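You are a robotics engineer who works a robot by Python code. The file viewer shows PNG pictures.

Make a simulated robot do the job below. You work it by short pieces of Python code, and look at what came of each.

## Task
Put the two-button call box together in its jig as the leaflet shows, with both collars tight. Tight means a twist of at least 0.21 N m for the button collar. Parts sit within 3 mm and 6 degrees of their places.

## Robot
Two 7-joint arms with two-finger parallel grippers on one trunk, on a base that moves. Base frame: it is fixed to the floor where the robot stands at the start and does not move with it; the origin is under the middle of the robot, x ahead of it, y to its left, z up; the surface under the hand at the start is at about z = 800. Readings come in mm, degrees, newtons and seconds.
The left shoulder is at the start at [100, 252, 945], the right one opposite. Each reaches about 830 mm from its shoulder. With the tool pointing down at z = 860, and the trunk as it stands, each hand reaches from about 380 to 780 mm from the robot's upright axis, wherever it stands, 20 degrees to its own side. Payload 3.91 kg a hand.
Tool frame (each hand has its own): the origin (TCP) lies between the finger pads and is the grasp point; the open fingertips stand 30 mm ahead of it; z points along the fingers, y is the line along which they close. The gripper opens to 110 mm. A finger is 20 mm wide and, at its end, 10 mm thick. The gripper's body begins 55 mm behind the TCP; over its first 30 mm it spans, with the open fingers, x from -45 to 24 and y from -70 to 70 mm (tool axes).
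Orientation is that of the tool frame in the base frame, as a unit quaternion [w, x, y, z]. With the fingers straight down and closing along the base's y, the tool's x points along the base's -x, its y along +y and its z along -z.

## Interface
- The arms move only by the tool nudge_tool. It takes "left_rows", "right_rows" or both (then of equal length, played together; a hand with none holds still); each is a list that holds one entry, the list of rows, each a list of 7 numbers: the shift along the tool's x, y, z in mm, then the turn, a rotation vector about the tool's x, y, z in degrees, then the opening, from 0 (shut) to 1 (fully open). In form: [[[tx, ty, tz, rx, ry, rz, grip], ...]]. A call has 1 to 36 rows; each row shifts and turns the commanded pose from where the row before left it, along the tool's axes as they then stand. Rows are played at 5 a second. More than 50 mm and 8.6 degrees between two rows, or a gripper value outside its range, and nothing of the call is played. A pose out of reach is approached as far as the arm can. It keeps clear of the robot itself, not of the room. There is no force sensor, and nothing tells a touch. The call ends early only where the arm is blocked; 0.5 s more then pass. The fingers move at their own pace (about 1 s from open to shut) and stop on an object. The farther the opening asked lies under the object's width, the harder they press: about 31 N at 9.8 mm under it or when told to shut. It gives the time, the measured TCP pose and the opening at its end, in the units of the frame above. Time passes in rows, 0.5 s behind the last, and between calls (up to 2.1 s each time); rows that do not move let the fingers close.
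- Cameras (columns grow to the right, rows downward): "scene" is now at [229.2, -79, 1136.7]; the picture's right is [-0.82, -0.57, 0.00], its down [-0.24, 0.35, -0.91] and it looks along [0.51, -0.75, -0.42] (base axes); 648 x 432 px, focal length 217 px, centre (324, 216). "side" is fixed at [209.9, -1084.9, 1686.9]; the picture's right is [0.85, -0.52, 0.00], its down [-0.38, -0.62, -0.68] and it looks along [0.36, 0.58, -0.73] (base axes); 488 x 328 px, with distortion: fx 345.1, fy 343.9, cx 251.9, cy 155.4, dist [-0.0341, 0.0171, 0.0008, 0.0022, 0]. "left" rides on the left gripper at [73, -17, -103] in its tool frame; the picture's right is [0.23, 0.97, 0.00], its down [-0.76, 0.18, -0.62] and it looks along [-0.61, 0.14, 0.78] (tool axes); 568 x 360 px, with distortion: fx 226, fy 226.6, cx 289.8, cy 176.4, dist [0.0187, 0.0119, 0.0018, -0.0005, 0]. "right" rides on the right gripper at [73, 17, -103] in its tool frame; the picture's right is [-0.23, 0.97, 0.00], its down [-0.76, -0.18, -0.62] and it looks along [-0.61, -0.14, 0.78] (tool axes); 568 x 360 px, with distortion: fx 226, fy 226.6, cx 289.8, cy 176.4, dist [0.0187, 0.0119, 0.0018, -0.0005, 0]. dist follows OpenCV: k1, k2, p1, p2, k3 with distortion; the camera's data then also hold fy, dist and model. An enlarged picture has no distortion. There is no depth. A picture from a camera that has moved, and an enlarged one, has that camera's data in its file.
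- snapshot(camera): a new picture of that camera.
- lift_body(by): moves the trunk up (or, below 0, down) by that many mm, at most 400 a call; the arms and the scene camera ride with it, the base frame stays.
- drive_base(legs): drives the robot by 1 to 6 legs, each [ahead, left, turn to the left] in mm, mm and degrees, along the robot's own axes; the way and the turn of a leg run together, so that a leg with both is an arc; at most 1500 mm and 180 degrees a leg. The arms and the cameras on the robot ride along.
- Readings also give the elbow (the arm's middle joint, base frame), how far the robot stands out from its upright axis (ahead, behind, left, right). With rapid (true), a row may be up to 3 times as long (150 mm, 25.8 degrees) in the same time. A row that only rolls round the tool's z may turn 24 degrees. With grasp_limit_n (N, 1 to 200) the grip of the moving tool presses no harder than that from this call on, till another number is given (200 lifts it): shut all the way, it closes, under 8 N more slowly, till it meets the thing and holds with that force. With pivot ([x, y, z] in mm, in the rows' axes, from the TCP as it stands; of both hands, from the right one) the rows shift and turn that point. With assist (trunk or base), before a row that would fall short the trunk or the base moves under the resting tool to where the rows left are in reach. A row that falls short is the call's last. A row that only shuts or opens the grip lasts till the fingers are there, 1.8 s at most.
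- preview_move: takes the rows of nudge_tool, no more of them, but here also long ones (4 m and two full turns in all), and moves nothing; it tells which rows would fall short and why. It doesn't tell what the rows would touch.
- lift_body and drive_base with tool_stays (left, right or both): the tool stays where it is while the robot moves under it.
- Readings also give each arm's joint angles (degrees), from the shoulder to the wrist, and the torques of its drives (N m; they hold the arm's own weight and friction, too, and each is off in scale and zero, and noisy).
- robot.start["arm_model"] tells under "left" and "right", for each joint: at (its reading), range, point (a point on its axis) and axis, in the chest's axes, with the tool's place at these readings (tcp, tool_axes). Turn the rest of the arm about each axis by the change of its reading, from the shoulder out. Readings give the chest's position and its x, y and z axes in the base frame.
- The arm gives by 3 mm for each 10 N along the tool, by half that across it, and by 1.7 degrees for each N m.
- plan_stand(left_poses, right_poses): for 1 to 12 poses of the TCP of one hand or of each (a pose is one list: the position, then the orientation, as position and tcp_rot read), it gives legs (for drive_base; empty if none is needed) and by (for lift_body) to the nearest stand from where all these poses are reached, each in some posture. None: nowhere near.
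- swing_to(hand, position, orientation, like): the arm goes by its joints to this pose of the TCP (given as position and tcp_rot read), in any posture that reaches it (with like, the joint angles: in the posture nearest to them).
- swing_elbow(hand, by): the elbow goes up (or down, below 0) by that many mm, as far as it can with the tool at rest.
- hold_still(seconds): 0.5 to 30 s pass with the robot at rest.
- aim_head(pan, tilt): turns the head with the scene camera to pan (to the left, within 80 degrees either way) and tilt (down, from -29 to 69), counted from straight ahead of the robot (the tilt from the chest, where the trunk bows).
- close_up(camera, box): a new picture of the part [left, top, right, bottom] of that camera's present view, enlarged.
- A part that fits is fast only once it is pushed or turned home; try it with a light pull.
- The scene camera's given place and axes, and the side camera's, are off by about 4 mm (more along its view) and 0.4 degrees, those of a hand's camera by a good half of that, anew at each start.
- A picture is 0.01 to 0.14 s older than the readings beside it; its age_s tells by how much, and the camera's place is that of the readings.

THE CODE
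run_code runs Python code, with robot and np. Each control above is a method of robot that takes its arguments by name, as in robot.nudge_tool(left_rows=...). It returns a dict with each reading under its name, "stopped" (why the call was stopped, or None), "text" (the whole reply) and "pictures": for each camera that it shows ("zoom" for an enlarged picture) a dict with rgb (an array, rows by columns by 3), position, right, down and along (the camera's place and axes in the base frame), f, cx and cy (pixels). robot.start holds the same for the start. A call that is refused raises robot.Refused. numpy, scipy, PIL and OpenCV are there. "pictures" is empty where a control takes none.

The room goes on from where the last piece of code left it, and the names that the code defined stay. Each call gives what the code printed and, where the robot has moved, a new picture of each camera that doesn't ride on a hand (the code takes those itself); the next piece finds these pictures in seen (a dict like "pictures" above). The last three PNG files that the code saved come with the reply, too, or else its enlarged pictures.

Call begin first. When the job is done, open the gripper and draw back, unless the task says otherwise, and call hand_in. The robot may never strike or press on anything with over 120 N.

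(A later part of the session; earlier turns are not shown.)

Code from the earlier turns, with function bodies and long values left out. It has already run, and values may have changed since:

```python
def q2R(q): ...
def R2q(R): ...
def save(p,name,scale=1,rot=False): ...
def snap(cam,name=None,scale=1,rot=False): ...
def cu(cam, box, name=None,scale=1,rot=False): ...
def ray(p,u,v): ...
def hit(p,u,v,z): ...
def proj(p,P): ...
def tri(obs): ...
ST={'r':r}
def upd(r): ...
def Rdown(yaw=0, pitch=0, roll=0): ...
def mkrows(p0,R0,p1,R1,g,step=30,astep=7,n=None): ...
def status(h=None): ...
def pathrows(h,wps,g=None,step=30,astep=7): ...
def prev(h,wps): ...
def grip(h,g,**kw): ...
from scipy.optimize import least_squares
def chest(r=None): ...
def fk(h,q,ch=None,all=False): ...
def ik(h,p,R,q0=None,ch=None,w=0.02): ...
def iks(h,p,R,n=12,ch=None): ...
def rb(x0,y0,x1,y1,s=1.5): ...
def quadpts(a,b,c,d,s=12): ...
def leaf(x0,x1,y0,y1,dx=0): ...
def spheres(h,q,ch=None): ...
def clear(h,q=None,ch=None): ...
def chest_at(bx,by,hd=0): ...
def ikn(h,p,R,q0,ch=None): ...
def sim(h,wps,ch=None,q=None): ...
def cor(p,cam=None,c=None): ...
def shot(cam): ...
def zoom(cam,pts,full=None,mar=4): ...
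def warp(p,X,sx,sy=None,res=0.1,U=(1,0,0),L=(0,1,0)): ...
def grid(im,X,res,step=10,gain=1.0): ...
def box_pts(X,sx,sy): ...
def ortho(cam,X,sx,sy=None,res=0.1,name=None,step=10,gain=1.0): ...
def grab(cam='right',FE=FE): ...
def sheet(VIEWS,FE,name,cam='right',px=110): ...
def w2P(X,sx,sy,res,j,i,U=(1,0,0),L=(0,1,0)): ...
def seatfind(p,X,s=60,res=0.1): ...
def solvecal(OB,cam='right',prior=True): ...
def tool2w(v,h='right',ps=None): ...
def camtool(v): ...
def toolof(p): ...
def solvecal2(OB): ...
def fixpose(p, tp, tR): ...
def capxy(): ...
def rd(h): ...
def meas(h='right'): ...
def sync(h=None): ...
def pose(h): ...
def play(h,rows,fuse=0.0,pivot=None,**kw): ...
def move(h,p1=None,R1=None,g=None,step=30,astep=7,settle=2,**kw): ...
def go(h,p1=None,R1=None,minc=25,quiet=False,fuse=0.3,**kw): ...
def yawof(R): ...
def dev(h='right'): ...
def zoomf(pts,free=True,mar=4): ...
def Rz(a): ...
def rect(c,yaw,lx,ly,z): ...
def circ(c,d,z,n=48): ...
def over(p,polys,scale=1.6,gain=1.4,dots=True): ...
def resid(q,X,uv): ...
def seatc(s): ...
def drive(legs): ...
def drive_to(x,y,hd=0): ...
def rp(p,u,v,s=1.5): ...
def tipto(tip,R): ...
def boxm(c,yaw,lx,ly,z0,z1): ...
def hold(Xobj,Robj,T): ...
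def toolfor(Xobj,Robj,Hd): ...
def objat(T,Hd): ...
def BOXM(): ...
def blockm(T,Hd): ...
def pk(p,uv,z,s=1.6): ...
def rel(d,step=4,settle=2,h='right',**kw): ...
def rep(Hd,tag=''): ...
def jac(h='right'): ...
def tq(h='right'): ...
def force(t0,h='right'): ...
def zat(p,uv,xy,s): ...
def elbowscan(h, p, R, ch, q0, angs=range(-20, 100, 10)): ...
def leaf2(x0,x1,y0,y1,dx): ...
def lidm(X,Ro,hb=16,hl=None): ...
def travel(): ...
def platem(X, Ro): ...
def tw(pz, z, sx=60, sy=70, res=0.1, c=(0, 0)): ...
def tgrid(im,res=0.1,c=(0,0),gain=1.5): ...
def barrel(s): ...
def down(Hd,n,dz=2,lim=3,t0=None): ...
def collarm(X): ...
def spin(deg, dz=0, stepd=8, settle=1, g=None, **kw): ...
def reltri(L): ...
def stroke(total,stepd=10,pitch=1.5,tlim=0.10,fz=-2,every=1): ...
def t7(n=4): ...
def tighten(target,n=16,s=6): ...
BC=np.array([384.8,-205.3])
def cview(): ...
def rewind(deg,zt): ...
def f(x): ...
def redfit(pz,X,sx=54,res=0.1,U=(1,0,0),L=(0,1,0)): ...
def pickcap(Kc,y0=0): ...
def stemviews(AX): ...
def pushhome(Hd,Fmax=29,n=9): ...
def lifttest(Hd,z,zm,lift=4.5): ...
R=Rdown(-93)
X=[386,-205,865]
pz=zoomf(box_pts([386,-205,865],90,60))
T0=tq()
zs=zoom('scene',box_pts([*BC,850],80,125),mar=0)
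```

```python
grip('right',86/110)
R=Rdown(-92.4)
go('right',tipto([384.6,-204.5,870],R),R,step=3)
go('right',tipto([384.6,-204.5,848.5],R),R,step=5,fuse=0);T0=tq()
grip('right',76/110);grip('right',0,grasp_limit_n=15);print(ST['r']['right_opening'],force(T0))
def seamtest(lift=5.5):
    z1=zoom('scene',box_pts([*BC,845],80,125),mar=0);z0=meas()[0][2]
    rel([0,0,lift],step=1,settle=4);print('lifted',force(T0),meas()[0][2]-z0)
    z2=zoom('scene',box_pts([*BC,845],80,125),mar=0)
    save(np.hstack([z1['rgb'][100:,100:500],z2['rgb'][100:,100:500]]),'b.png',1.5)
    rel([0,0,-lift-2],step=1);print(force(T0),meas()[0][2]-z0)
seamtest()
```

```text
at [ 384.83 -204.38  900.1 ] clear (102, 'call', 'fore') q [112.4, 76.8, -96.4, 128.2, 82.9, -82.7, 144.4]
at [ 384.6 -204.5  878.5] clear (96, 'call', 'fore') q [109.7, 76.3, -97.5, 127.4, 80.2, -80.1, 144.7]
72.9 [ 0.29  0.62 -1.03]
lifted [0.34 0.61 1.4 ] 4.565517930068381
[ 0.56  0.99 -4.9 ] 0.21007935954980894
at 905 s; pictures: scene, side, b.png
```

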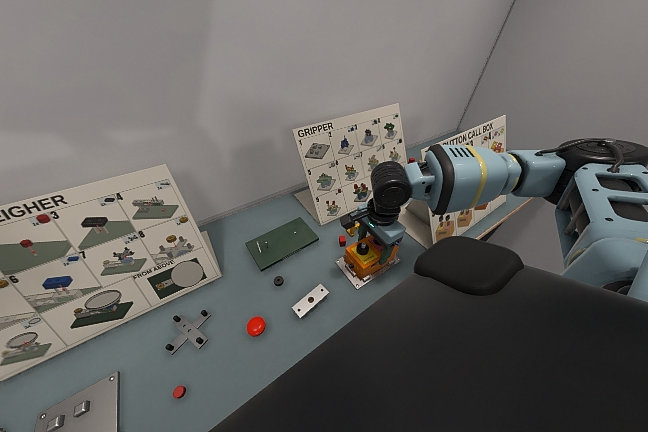

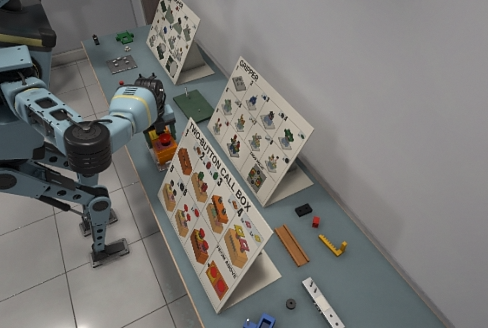

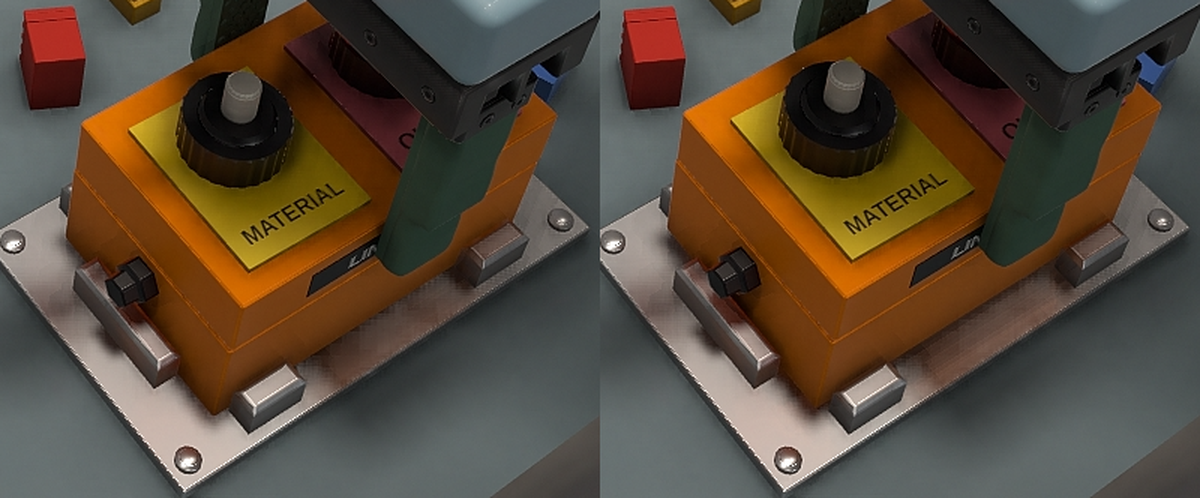

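```python
rel([0,0,1.5],step=1)
grip('right',88/110,grasp_limit_n=200);rel([0,0,25],step=6);rel([0,0,55],step=15,fuse=0.5)
go('right',[395,-170,1000],Rdown(-45))
go('right',[400,-90,1020],Rdown(0))
drive_to(10,330)
upd(robot.aim_head(pan=-35,tilt=45));
grip('right',52/110)
go('right',[400,125,890],Rdown(0))
pz=zoomf(box_pts([403,125,808],70,70));X=[403,125,811.5];save(grid(warp(pz,X,80,80,0.14),X,0.14,10,1.3),'b.png')
```

```text
at [ 394.79 -169.83 1000.03] clear (142, 'call', 'fore') q [123.2, 70.7, -89.0, 128.0, 96.8, -94.7, 102.4]
at [ 400.    -90.44 1020.36] clear (138, 'call', 'upper') q [125.1, 57.0, -86.4, 127.5, 100.4, -95.6, 71.2]
base [7.0, 327.6, 0.2] None R [ 399.68   96.37 1021.36] L [ 383.8  711.4 1169.3] (212, 'call', 'upper') (345, 'weigh', 'finger')
at [400.11 124.94 889.78] clear (170, 'weigh', 'finger') q [110.6, 51.9, -95.6, 127.1, 80.9, -84.0, 75.9]
at 920 s; pictures: scene, side, b.png
```

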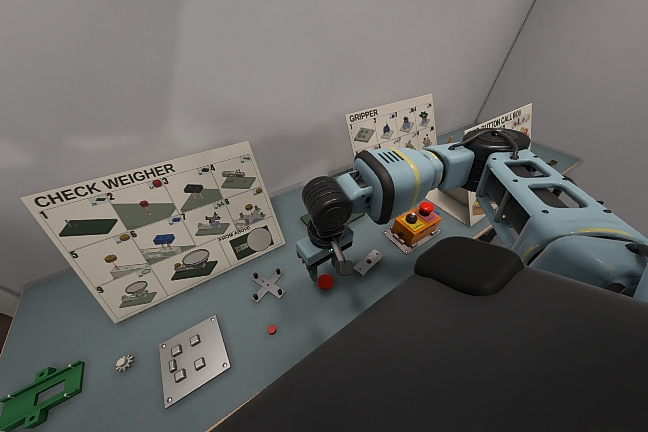

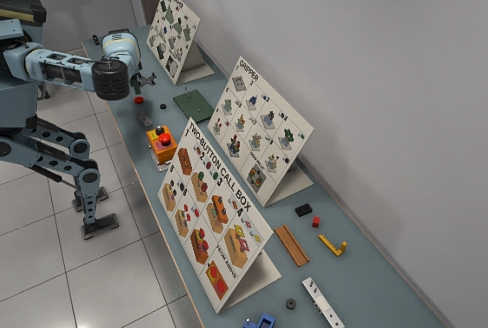

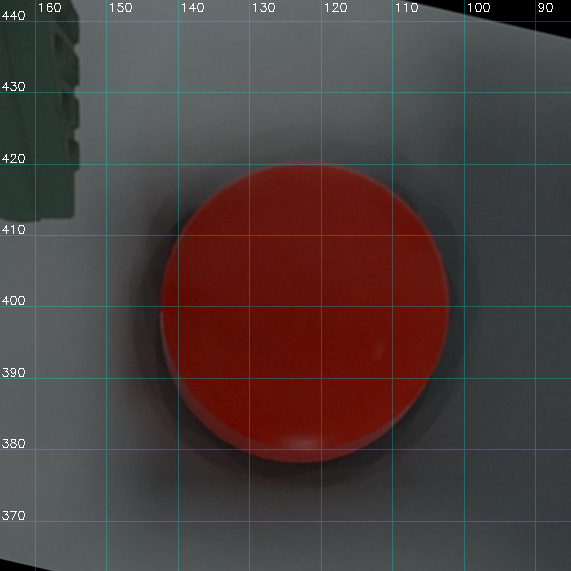

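```python
Kc=np.array([400.2,122.3])
go('right',[*Kc,880],Rdown(90))
go('right',tipto([*Kc,822],Rdown(90)),Rdown(90),step=10)
pz=zoomf(box_pts([*Kc,808],60,60));P=redfit(pz,[*Kc,811.5]);far=P[P[:,1]>Kc[1]+2]
s=least_squares(lambda x:np.linalg.norm(far[:,:2]-x[:2],axis=1)-x[2],[*Kc,20],loss='soft_l1',f_scale=0.2);print(s.x)
assert np.linalg.norm(s.x[:2]-Kc)<2.5
Kc=(Kc+s.x[:2])/2
pickcap(Kc,90)
```

```text
at [400.29 122.16 879.83] clear (130, 'weigh', 'finger') q [113.6, 51.7, -101.1, 126.7, 80.4, -80.4, -13.9]
at [400.03 122.4  851.84] clear (122, 'weigh', 'finger') q [110.2, 51.0, -102.6, 125.4, 76.4, -78.2, -13.6]
[399.77 122.76  20.24]
38.6
38.3
38.0 (array([-0.26,  1.4 , -0.4 ]), array([0.02, 0.08, 0.02]))
38.0 832.0950553959267
top circle on plane 21 [-3.06 -0.43 17.97] x range -20.850000000000026 21.94999999999996
at 936 s; pictures: scene, side, a.png
```

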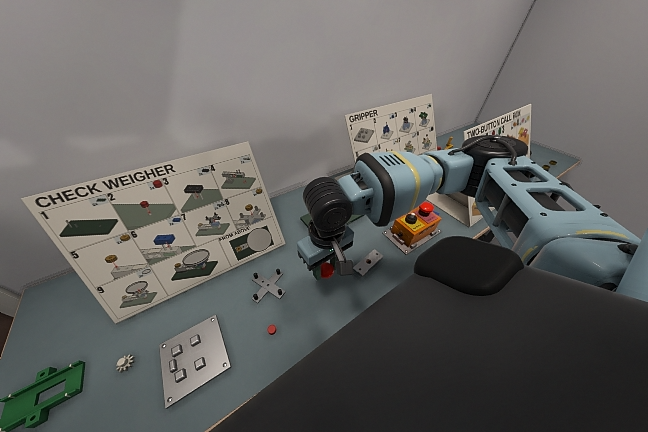

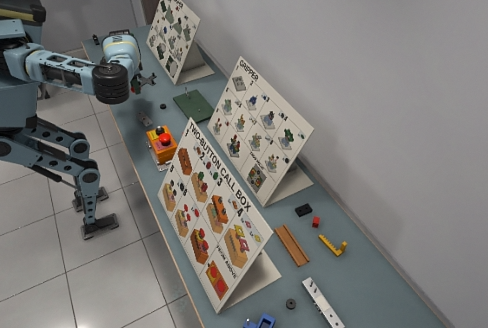

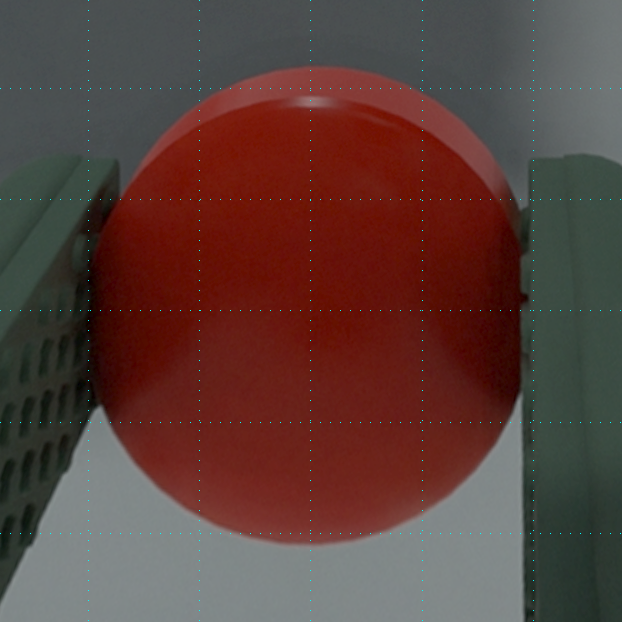

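```python
HK=(np.array([-0.25,-0.15,32.2]),np.array([[-1,0,0],[0,1,0],[0,0,-1.]]))
go('right',[400,100,1020],Rdown(0))
drive_to(10,130)
upd(robot.aim_head(pan=-35,tilt=45));
go('right',[400,-150,990],Rdown(0))
AX=barrel(1)+[-0.1,0.8];print(AX)
SV=stemviews(AX)
```

```text
at [ 399.84  100.33 1019.9 ] clear (206, 'call', 'upper') q [120.4, 56.1, -81.8, 127.4, 99.1, -97.9, 72.2]
base [6.2, 133.0, 0.0] None R [ 401.26  -99.3  1020.51] L [ 386.5  512.  1169. ] (126, 'call', 'fore') (319, 'weigh', 'finger')
at [ 400.02 -149.81  989.41] clear (125, 'call', 'fore') q [116.0, 65.3, -82.8, 128.5, 94.4, -95.6, 63.5]
[ 392.21 -175.85]
at 947 s; pictures: scene, side, a.png
```

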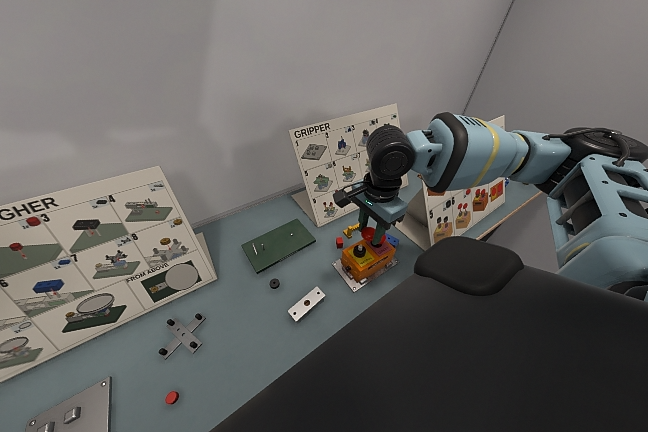

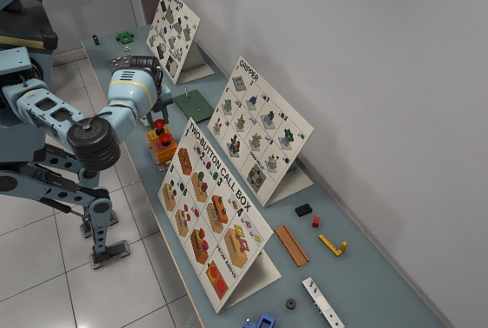

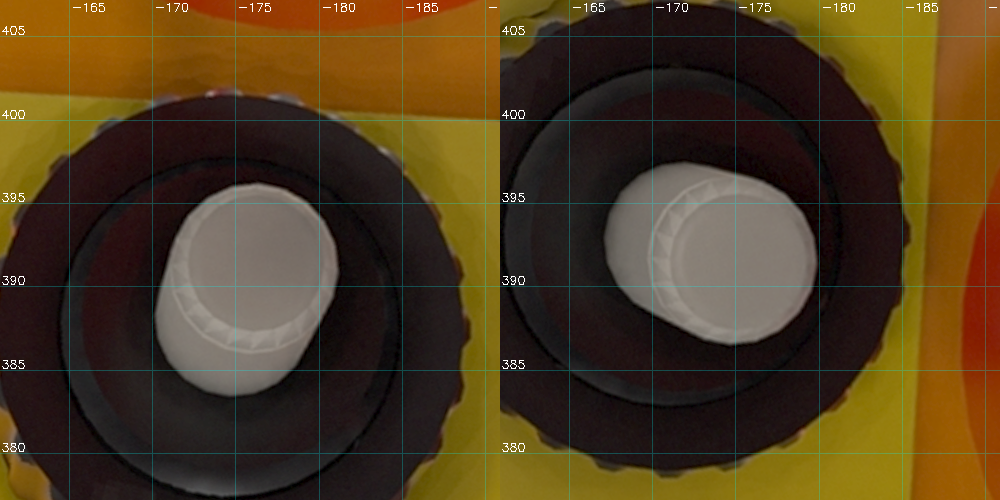

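```python
AX=np.array([391.5,-175.85])
go('right',*toolfor([*AX,918],Rz(-90),HK),step=8)
go('right',*toolfor([*AX,898],Rz(-90),HK),step=5,fuse=0);print(dev());T0=tq()
pz=zoomf(box_pts([*AX,885],50,56),mar=2);X,Ro=objat(pz['tool'],HK)
save(over(pz,[circ(X,32,879.2,48),circ(X,40,X[2]+4.5,48)],1.4,1.8),'a.png')
```

```text
at [ 391.94 -175.54  949.97] clear (116, 'call', 'fore') q [112.4, 70.5, -86.1, 129.8, 89.2, -91.2, 149.1]
at [ 391.65 -175.6   930.2 ] clear (112, 'call', 'fore') q [110.0, 70.9, -87.1, 130.0, 86.4, -88.7, 148.8]
(array([-0.66, -1.52,  0.96]), array([ 0.21, -0.04,  0.09]))
at 950 s; pictures: scene, side, a.png
```

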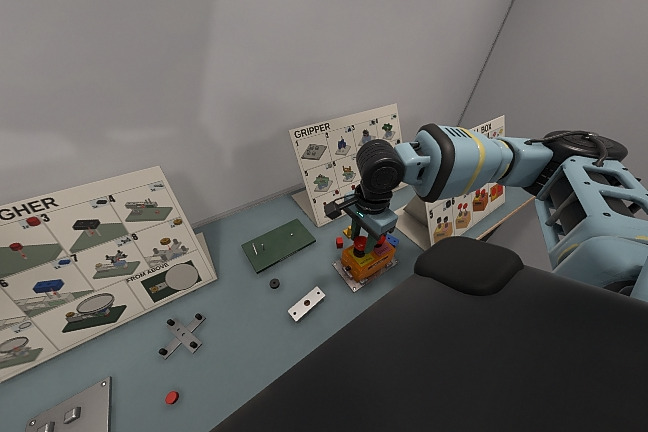

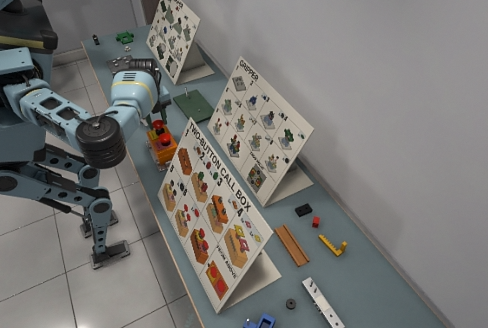

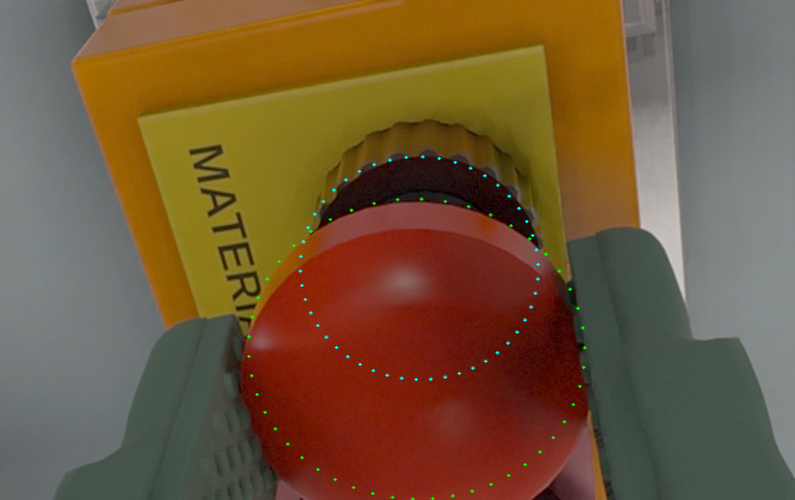

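```python
rel([0.5,0.5,0]);T0=tq()
down(HK,11,1.5,3)
zs=zoom('scene',box_pts([*AX,890],50,50),mar=0);save(zs,'b.png',1.2)
```

```text
896.5 897.5 [-0.2   0.1   0.37]
895.0 895.8 [-0.17 -0.15  0.78]
893.5 894.8 [-0.14 -0.15  0.79]
892.0 891.5 [-0.35 -0.48  0.91]
890.5 890.9 [-0.34  0.1   0.42]
889.0 889.2 [-0.58 -0.56  0.8 ]
887.5 887.5 [-0.58 -0.58  0.62]
886.0 885.6 [-0.46 -0.31  0.32]
884.5 883.9 [-0.4  -0.26  0.58]
883.0 882.3 [-0.51 -0.19  0.49]
881.5 882.2 [-0.46 -0.18 -1.28]
at 960 s; pictures: scene, side, b.png
```

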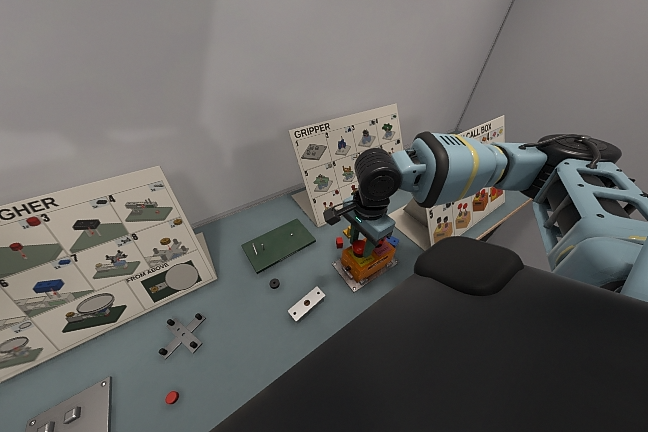

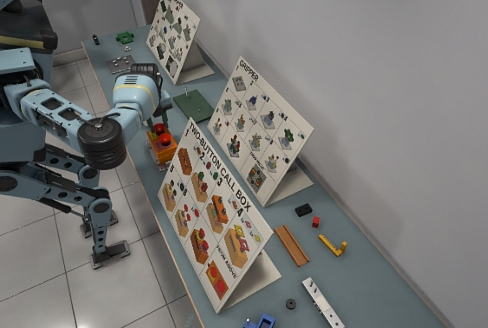

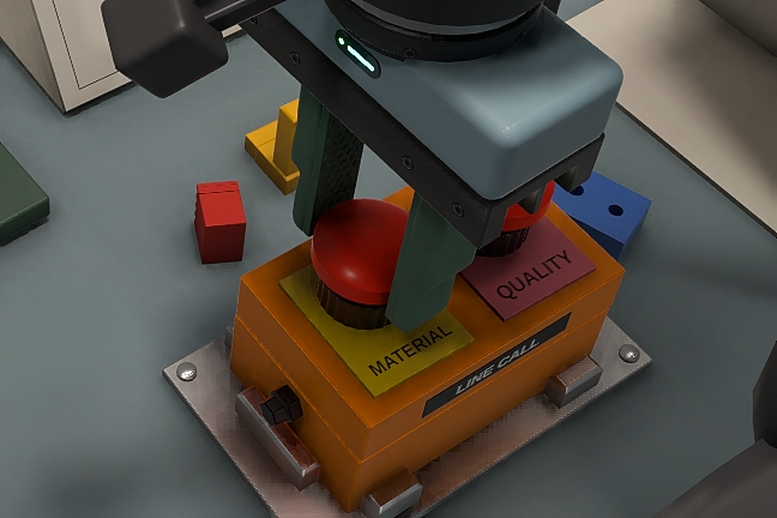

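```python
z,zm=pushhome(HK,Fmax=22,n=6)
lifttest(HK,z,zm,5)
```

```text
879.5 882.2 [ 0.21 -0.13  0.09] [ 0.22  0.34 -6.67] [ 0.    0.21 -0.03]
877.5 882.4 [ 0.04 -0.12  0.04] [  0.77   1.32 -13.69] [-0.03  0.51 -0.04]
875.5 882.4 [ 0.03 -0.13  0.04] [  1.18   1.63 -16.  ] [-0.07  0.59 -0.05]
873.5 882.4 [ 0.02 -0.16  0.05] [  1.57   2.05 -20.54] [-0.1   0.72 -0.04]
871.5 882.1 [ 0.03 -0.27  0.06] [  1.88   2.23 -25.31] [-0.11  0.87 -0.05]
unloaded [-0.3  -0.61 -2.56] 882.2935806415883
lifted [-0.7  -0.82  3.46] 885.4390360058693
[-0.03  0.1  -6.17]
[-0.29 -0.16 -3.83]
at 970 s; pictures: scene, side, b.png
```

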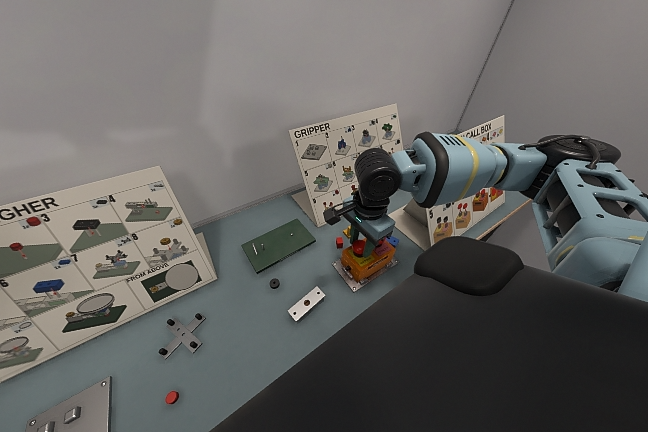

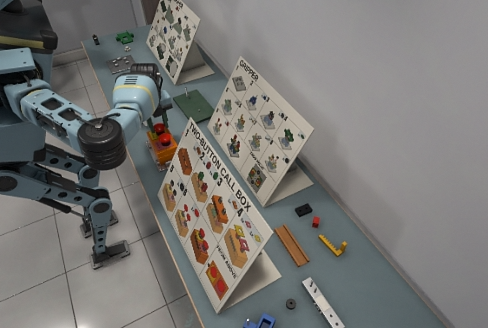

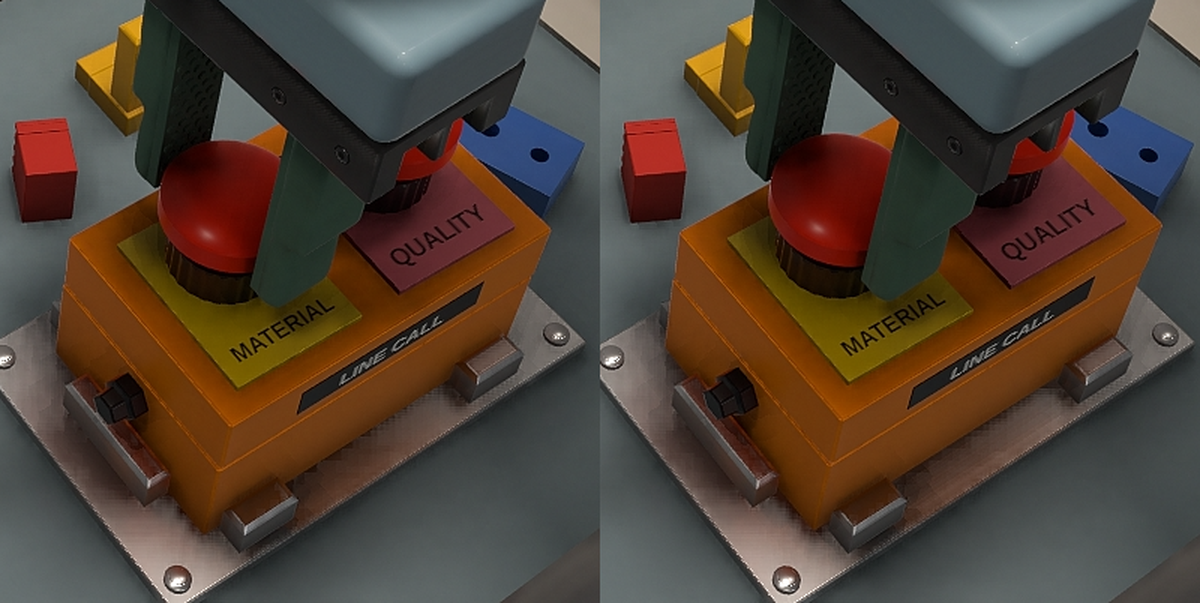

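```python
rel([0,0,0.6],step=1)
grip('right',52/110);rel([0,0,15],step=4);rel([0,0,25],step=10,fuse=0.5)
AX=np.array([388.9,-233.8]);R=Rdown(-92)
go('right',[*AX,955],R)
pz=zoomf(box_pts([*AX,893],60,60));P=redfit(pz,[*AX,894]);far=P[P[:,1]<AX[1]-2]
s=least_squares(lambda x:np.linalg.norm(far[:,:2]-x[:2],axis=1)-x[2],[*AX,20],loss='soft_l1',f_scale=0.2);print(s.x)
assert np.linalg.norm(s.x[:2]-AX)<2.5
AX=(AX+s.x[:2])/2
go('right',[*AX,915],R,step=6,fuse=0);T0=tq()
grip('right',44/110);grip('right',0,grasp_limit_n=15);print(ST['r']['right_opening'],force(T0))
seamtest(5)
```

```text
at [ 388.91 -233.81  955.22] clear (93, 'call', 'body') q [110.6, 79.3, -83.8, 127.1, 89.6, -91.5, 139.5]
[ 389.72 -214.45   38.42]
Traceback (most recent call last):
  File "code136", line 8, in <module>
    assert np.linalg.norm(s.x[:2]-AX)<2.5
           ^^^^^^^^^^^^^^^^^^^^^^^^^^^^^^
AssertionError
at 975 s; pictures: scene, side, 2022_zoom.png
```

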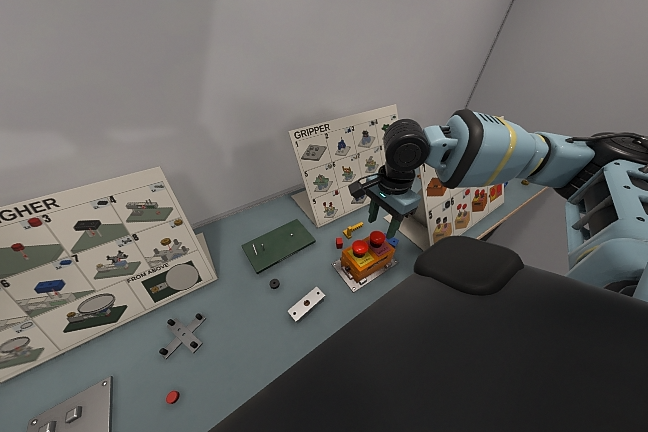

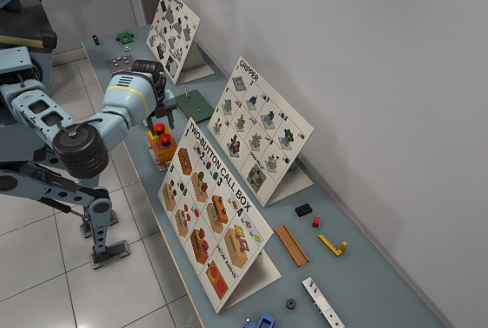

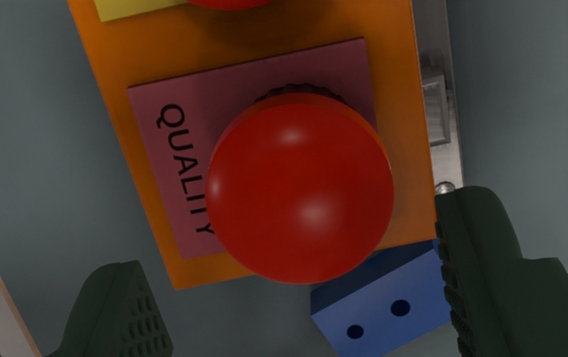

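```python
P=np.array([hit(pz,u+.5,v+.5,894) for u,v in [(205,195),(394,187),(302,284),(235,258),(366,253)]])
s=least_squares(lambda x:np.linalg.norm(P[:,:2]-x[:2],axis=1)-x[2],[*AX,20]);print(s.x)
assert np.linalg.norm(s.x[:2]-AX)<2.5
AX=(AX+s.x[:2])/2
go('right',[*AX,915],R,step=6,fuse=0);T0=tq()
grip('right',44/110);grip('right',0,grasp_limit_n=15);print(ST['r']['right_opening'],force(T0))
seamtest(5)
```

```text
[ 389.45 -232.93   20.02]
at [ 389.17 -233.36  915.  ] clear (89, 'call', 'body') q [105.7, 78.7, -86.2, 126.6, 84.4, -86.3, 139.7]
38.9 [ 0.08  0.14 -0.17]
lifted [ 0.54 -0.03  2.46] 3.8844320742416585
[-1.4   2.4  -4.74] 1.3587082560314911
at 982 s; pictures: scene, side, b.png
```

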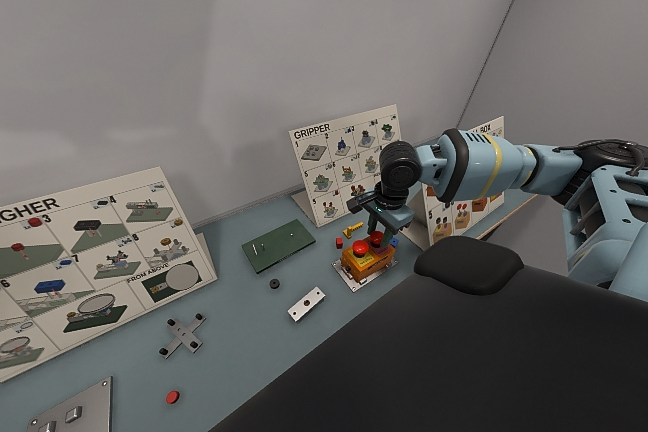

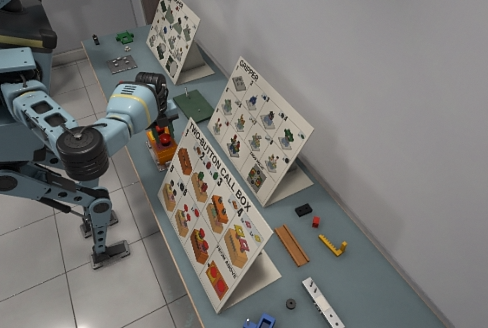

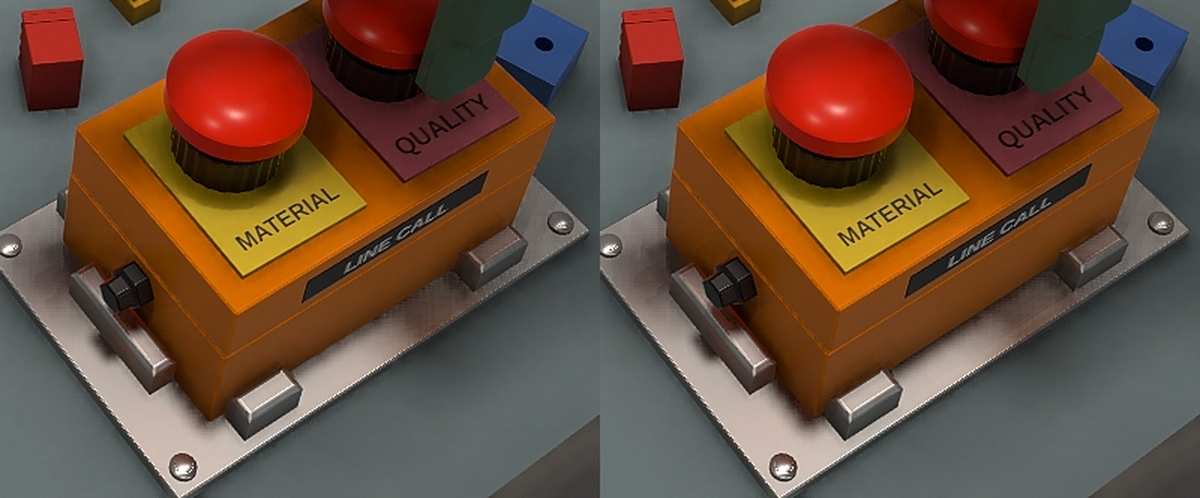

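```python
grip('right',52/110,grasp_limit_n=200);upd(robot.hold_still(seconds=1))
rel([0,0,15],step=4);rel([0,0,35],step=10,fuse=0.5);grip('right',1)
FVW=[]
for p,R in [([392,-205,965],Rdown(0,0)),([388,-195,975],Rdown(-90,5))]:
    go('right',p,R);FVW.append(zoomf(box_pts([386,-205,850],110,160)))
for n,p in zip('ab',FVW): save(over(p,[rect([384.7,-204.6],-2.6,71.8,119.7,864.3)],1.8),n+'.png')
```

```text
at [ 391.68 -205.12  964.99] clear (98, 'call', 'rail') q [111.3, 74.9, -83.1, 128.4, 90.5, -92.7, 53.1]
at [ 388.09 -194.92  975.1 ] clear (127, 'call', 'fore') q [111.5, 71.5, -81.6, 130.3, 88.9, -98.1, 148.6]
at 994 s; pictures: scene, side, a.png, b.png
```

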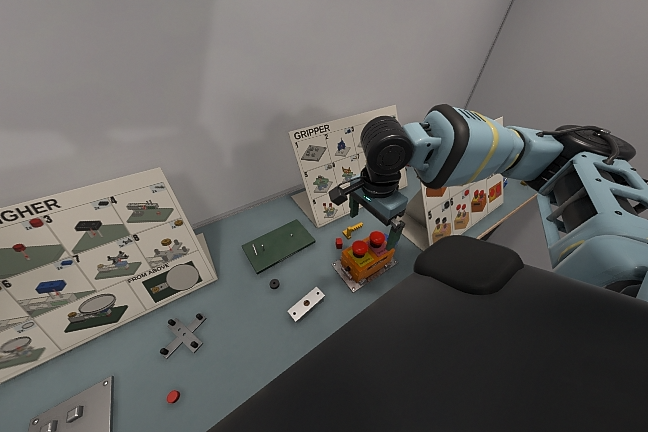

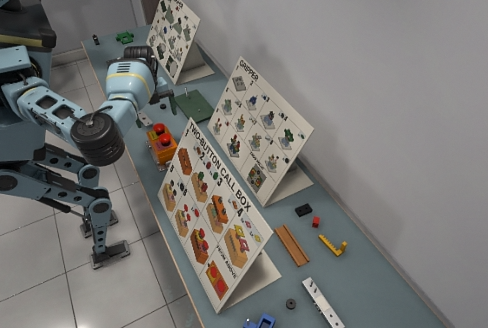

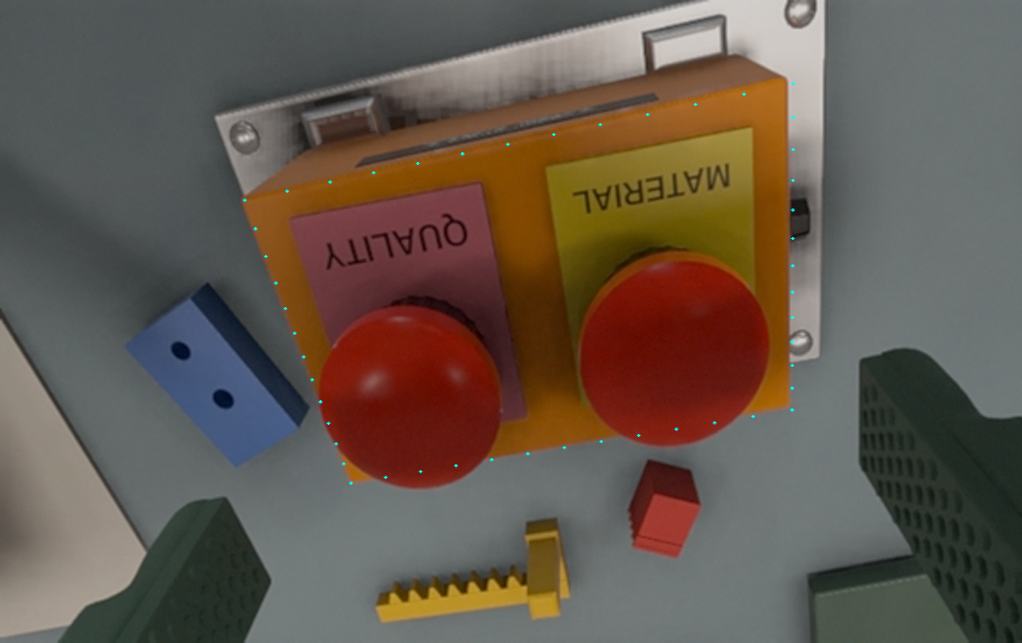

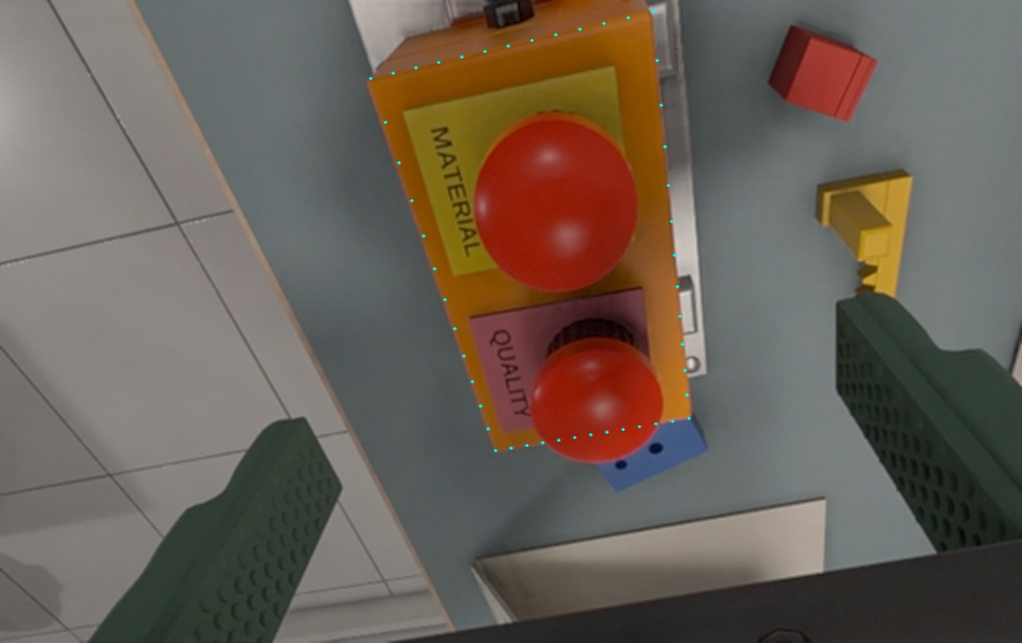

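```python
p=FVW[0]
def ang(a,b,z): A=pk(p,a,z,1.8);B=pk(p,b,z,1.8);d=B-A;return round(float(np.degrees(np.arctan2(-d[0],d[1]))),1)
print('front edge angles: lid',ang((244,196),(787,78),864.3),'pink',ang((291,218),(482,182),866.3),'yellow',ang((545,166),(752,127),866.3),'jig',ang((215,116),(700,8),805))
for n,L in [('left cap',[(581,357),(770,349),(668,446),(607,420),(745,409)]),('right cap',[(320,400),(502,398),(420,489),(348,460),(478,460)])]:
    P=np.array([pk(p,uv,894,1.8) for uv in L]);s=least_squares(lambda x:np.linalg.norm(P[:,:2]-x[:2],axis=1)-x[2],[390,-205,20]);print(n,s.x)
go('right',[390,-170,1060],Rdown(-30,5))
go('right',[340,-220,1150],Rdown(0,10))
upd(robot.aim_head(pan=-35,tilt=45))
zs=zoom('scene',box_pts([385,-205,850],120,170),mar=0);save(zs,'a.png',1.5)
status()
```

```text
front edge angles: lid -2.4 pink -3.5 yellow -3.6 jig -2.8
left cap [ 391.37 -175.93   19.91]
right cap [ 389.03 -234.51   20.08]
at [ 389.97 -170.22 1059.77] clear (160, 'call', 'fore') q [119.9, 67.5, -73.7, 129.9, 99.3, -104.7, 93.3]
at [ 339.83 -220.24 1149.93] clear (154, 'call', 'finger') q [127.8, 78.4, -60.9, 131.2, 111.9, -112.4, 57.0]
left pos [ 386.5  512.  1169. ] z [ 0.26  0.01 -0.97] y [-0.01  1.    0.  ] open 110.1 
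   q [117.2, 75.0, -49.2, 122.5, 102.5, -115.1, 49.4] tq [9.31, -0.2, 5.71, -4.1, 0.18, 0.2, -0.09]
right pos [ 339.83 -220.24 1149.93] z [ 0.17 -0.   -0.98] y [-0.  1. -0.] open 110.0 
   q [127.8, 78.4, -60.9, 131.2, 111.9, -112.4, 57.2] tq [7.77, -2.78, 5.13, -2.79, -0.08, 0.07, -0.04]
   t 998.7 base [6.2, 133.0, 0.0] trunk [-406.0, 108.0] stopped None
at 999 s; pictures: scene, side, a.png
```

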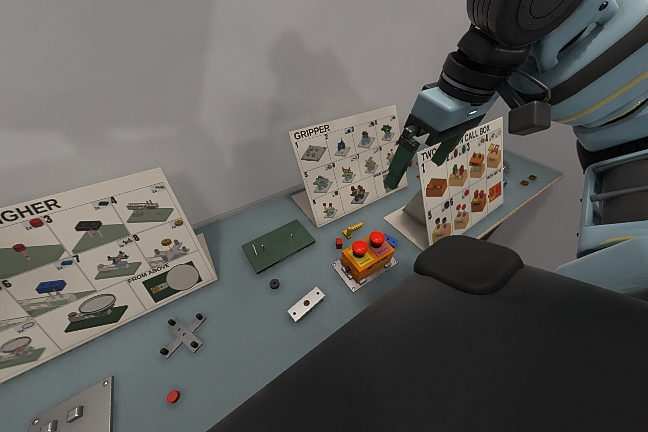

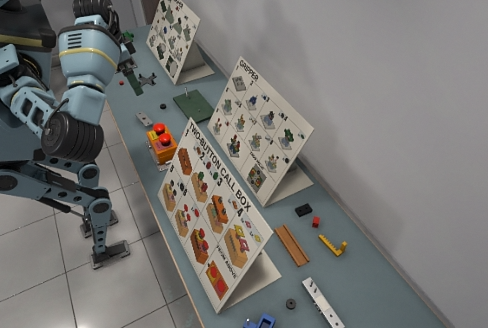

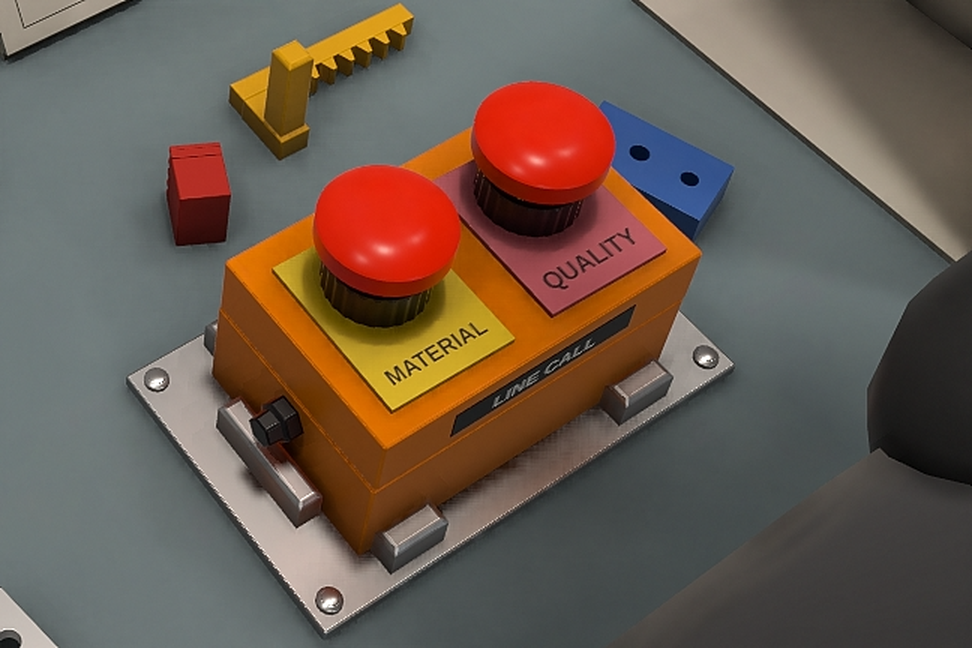

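Request:
hand_in()

```text
Handed in.
```

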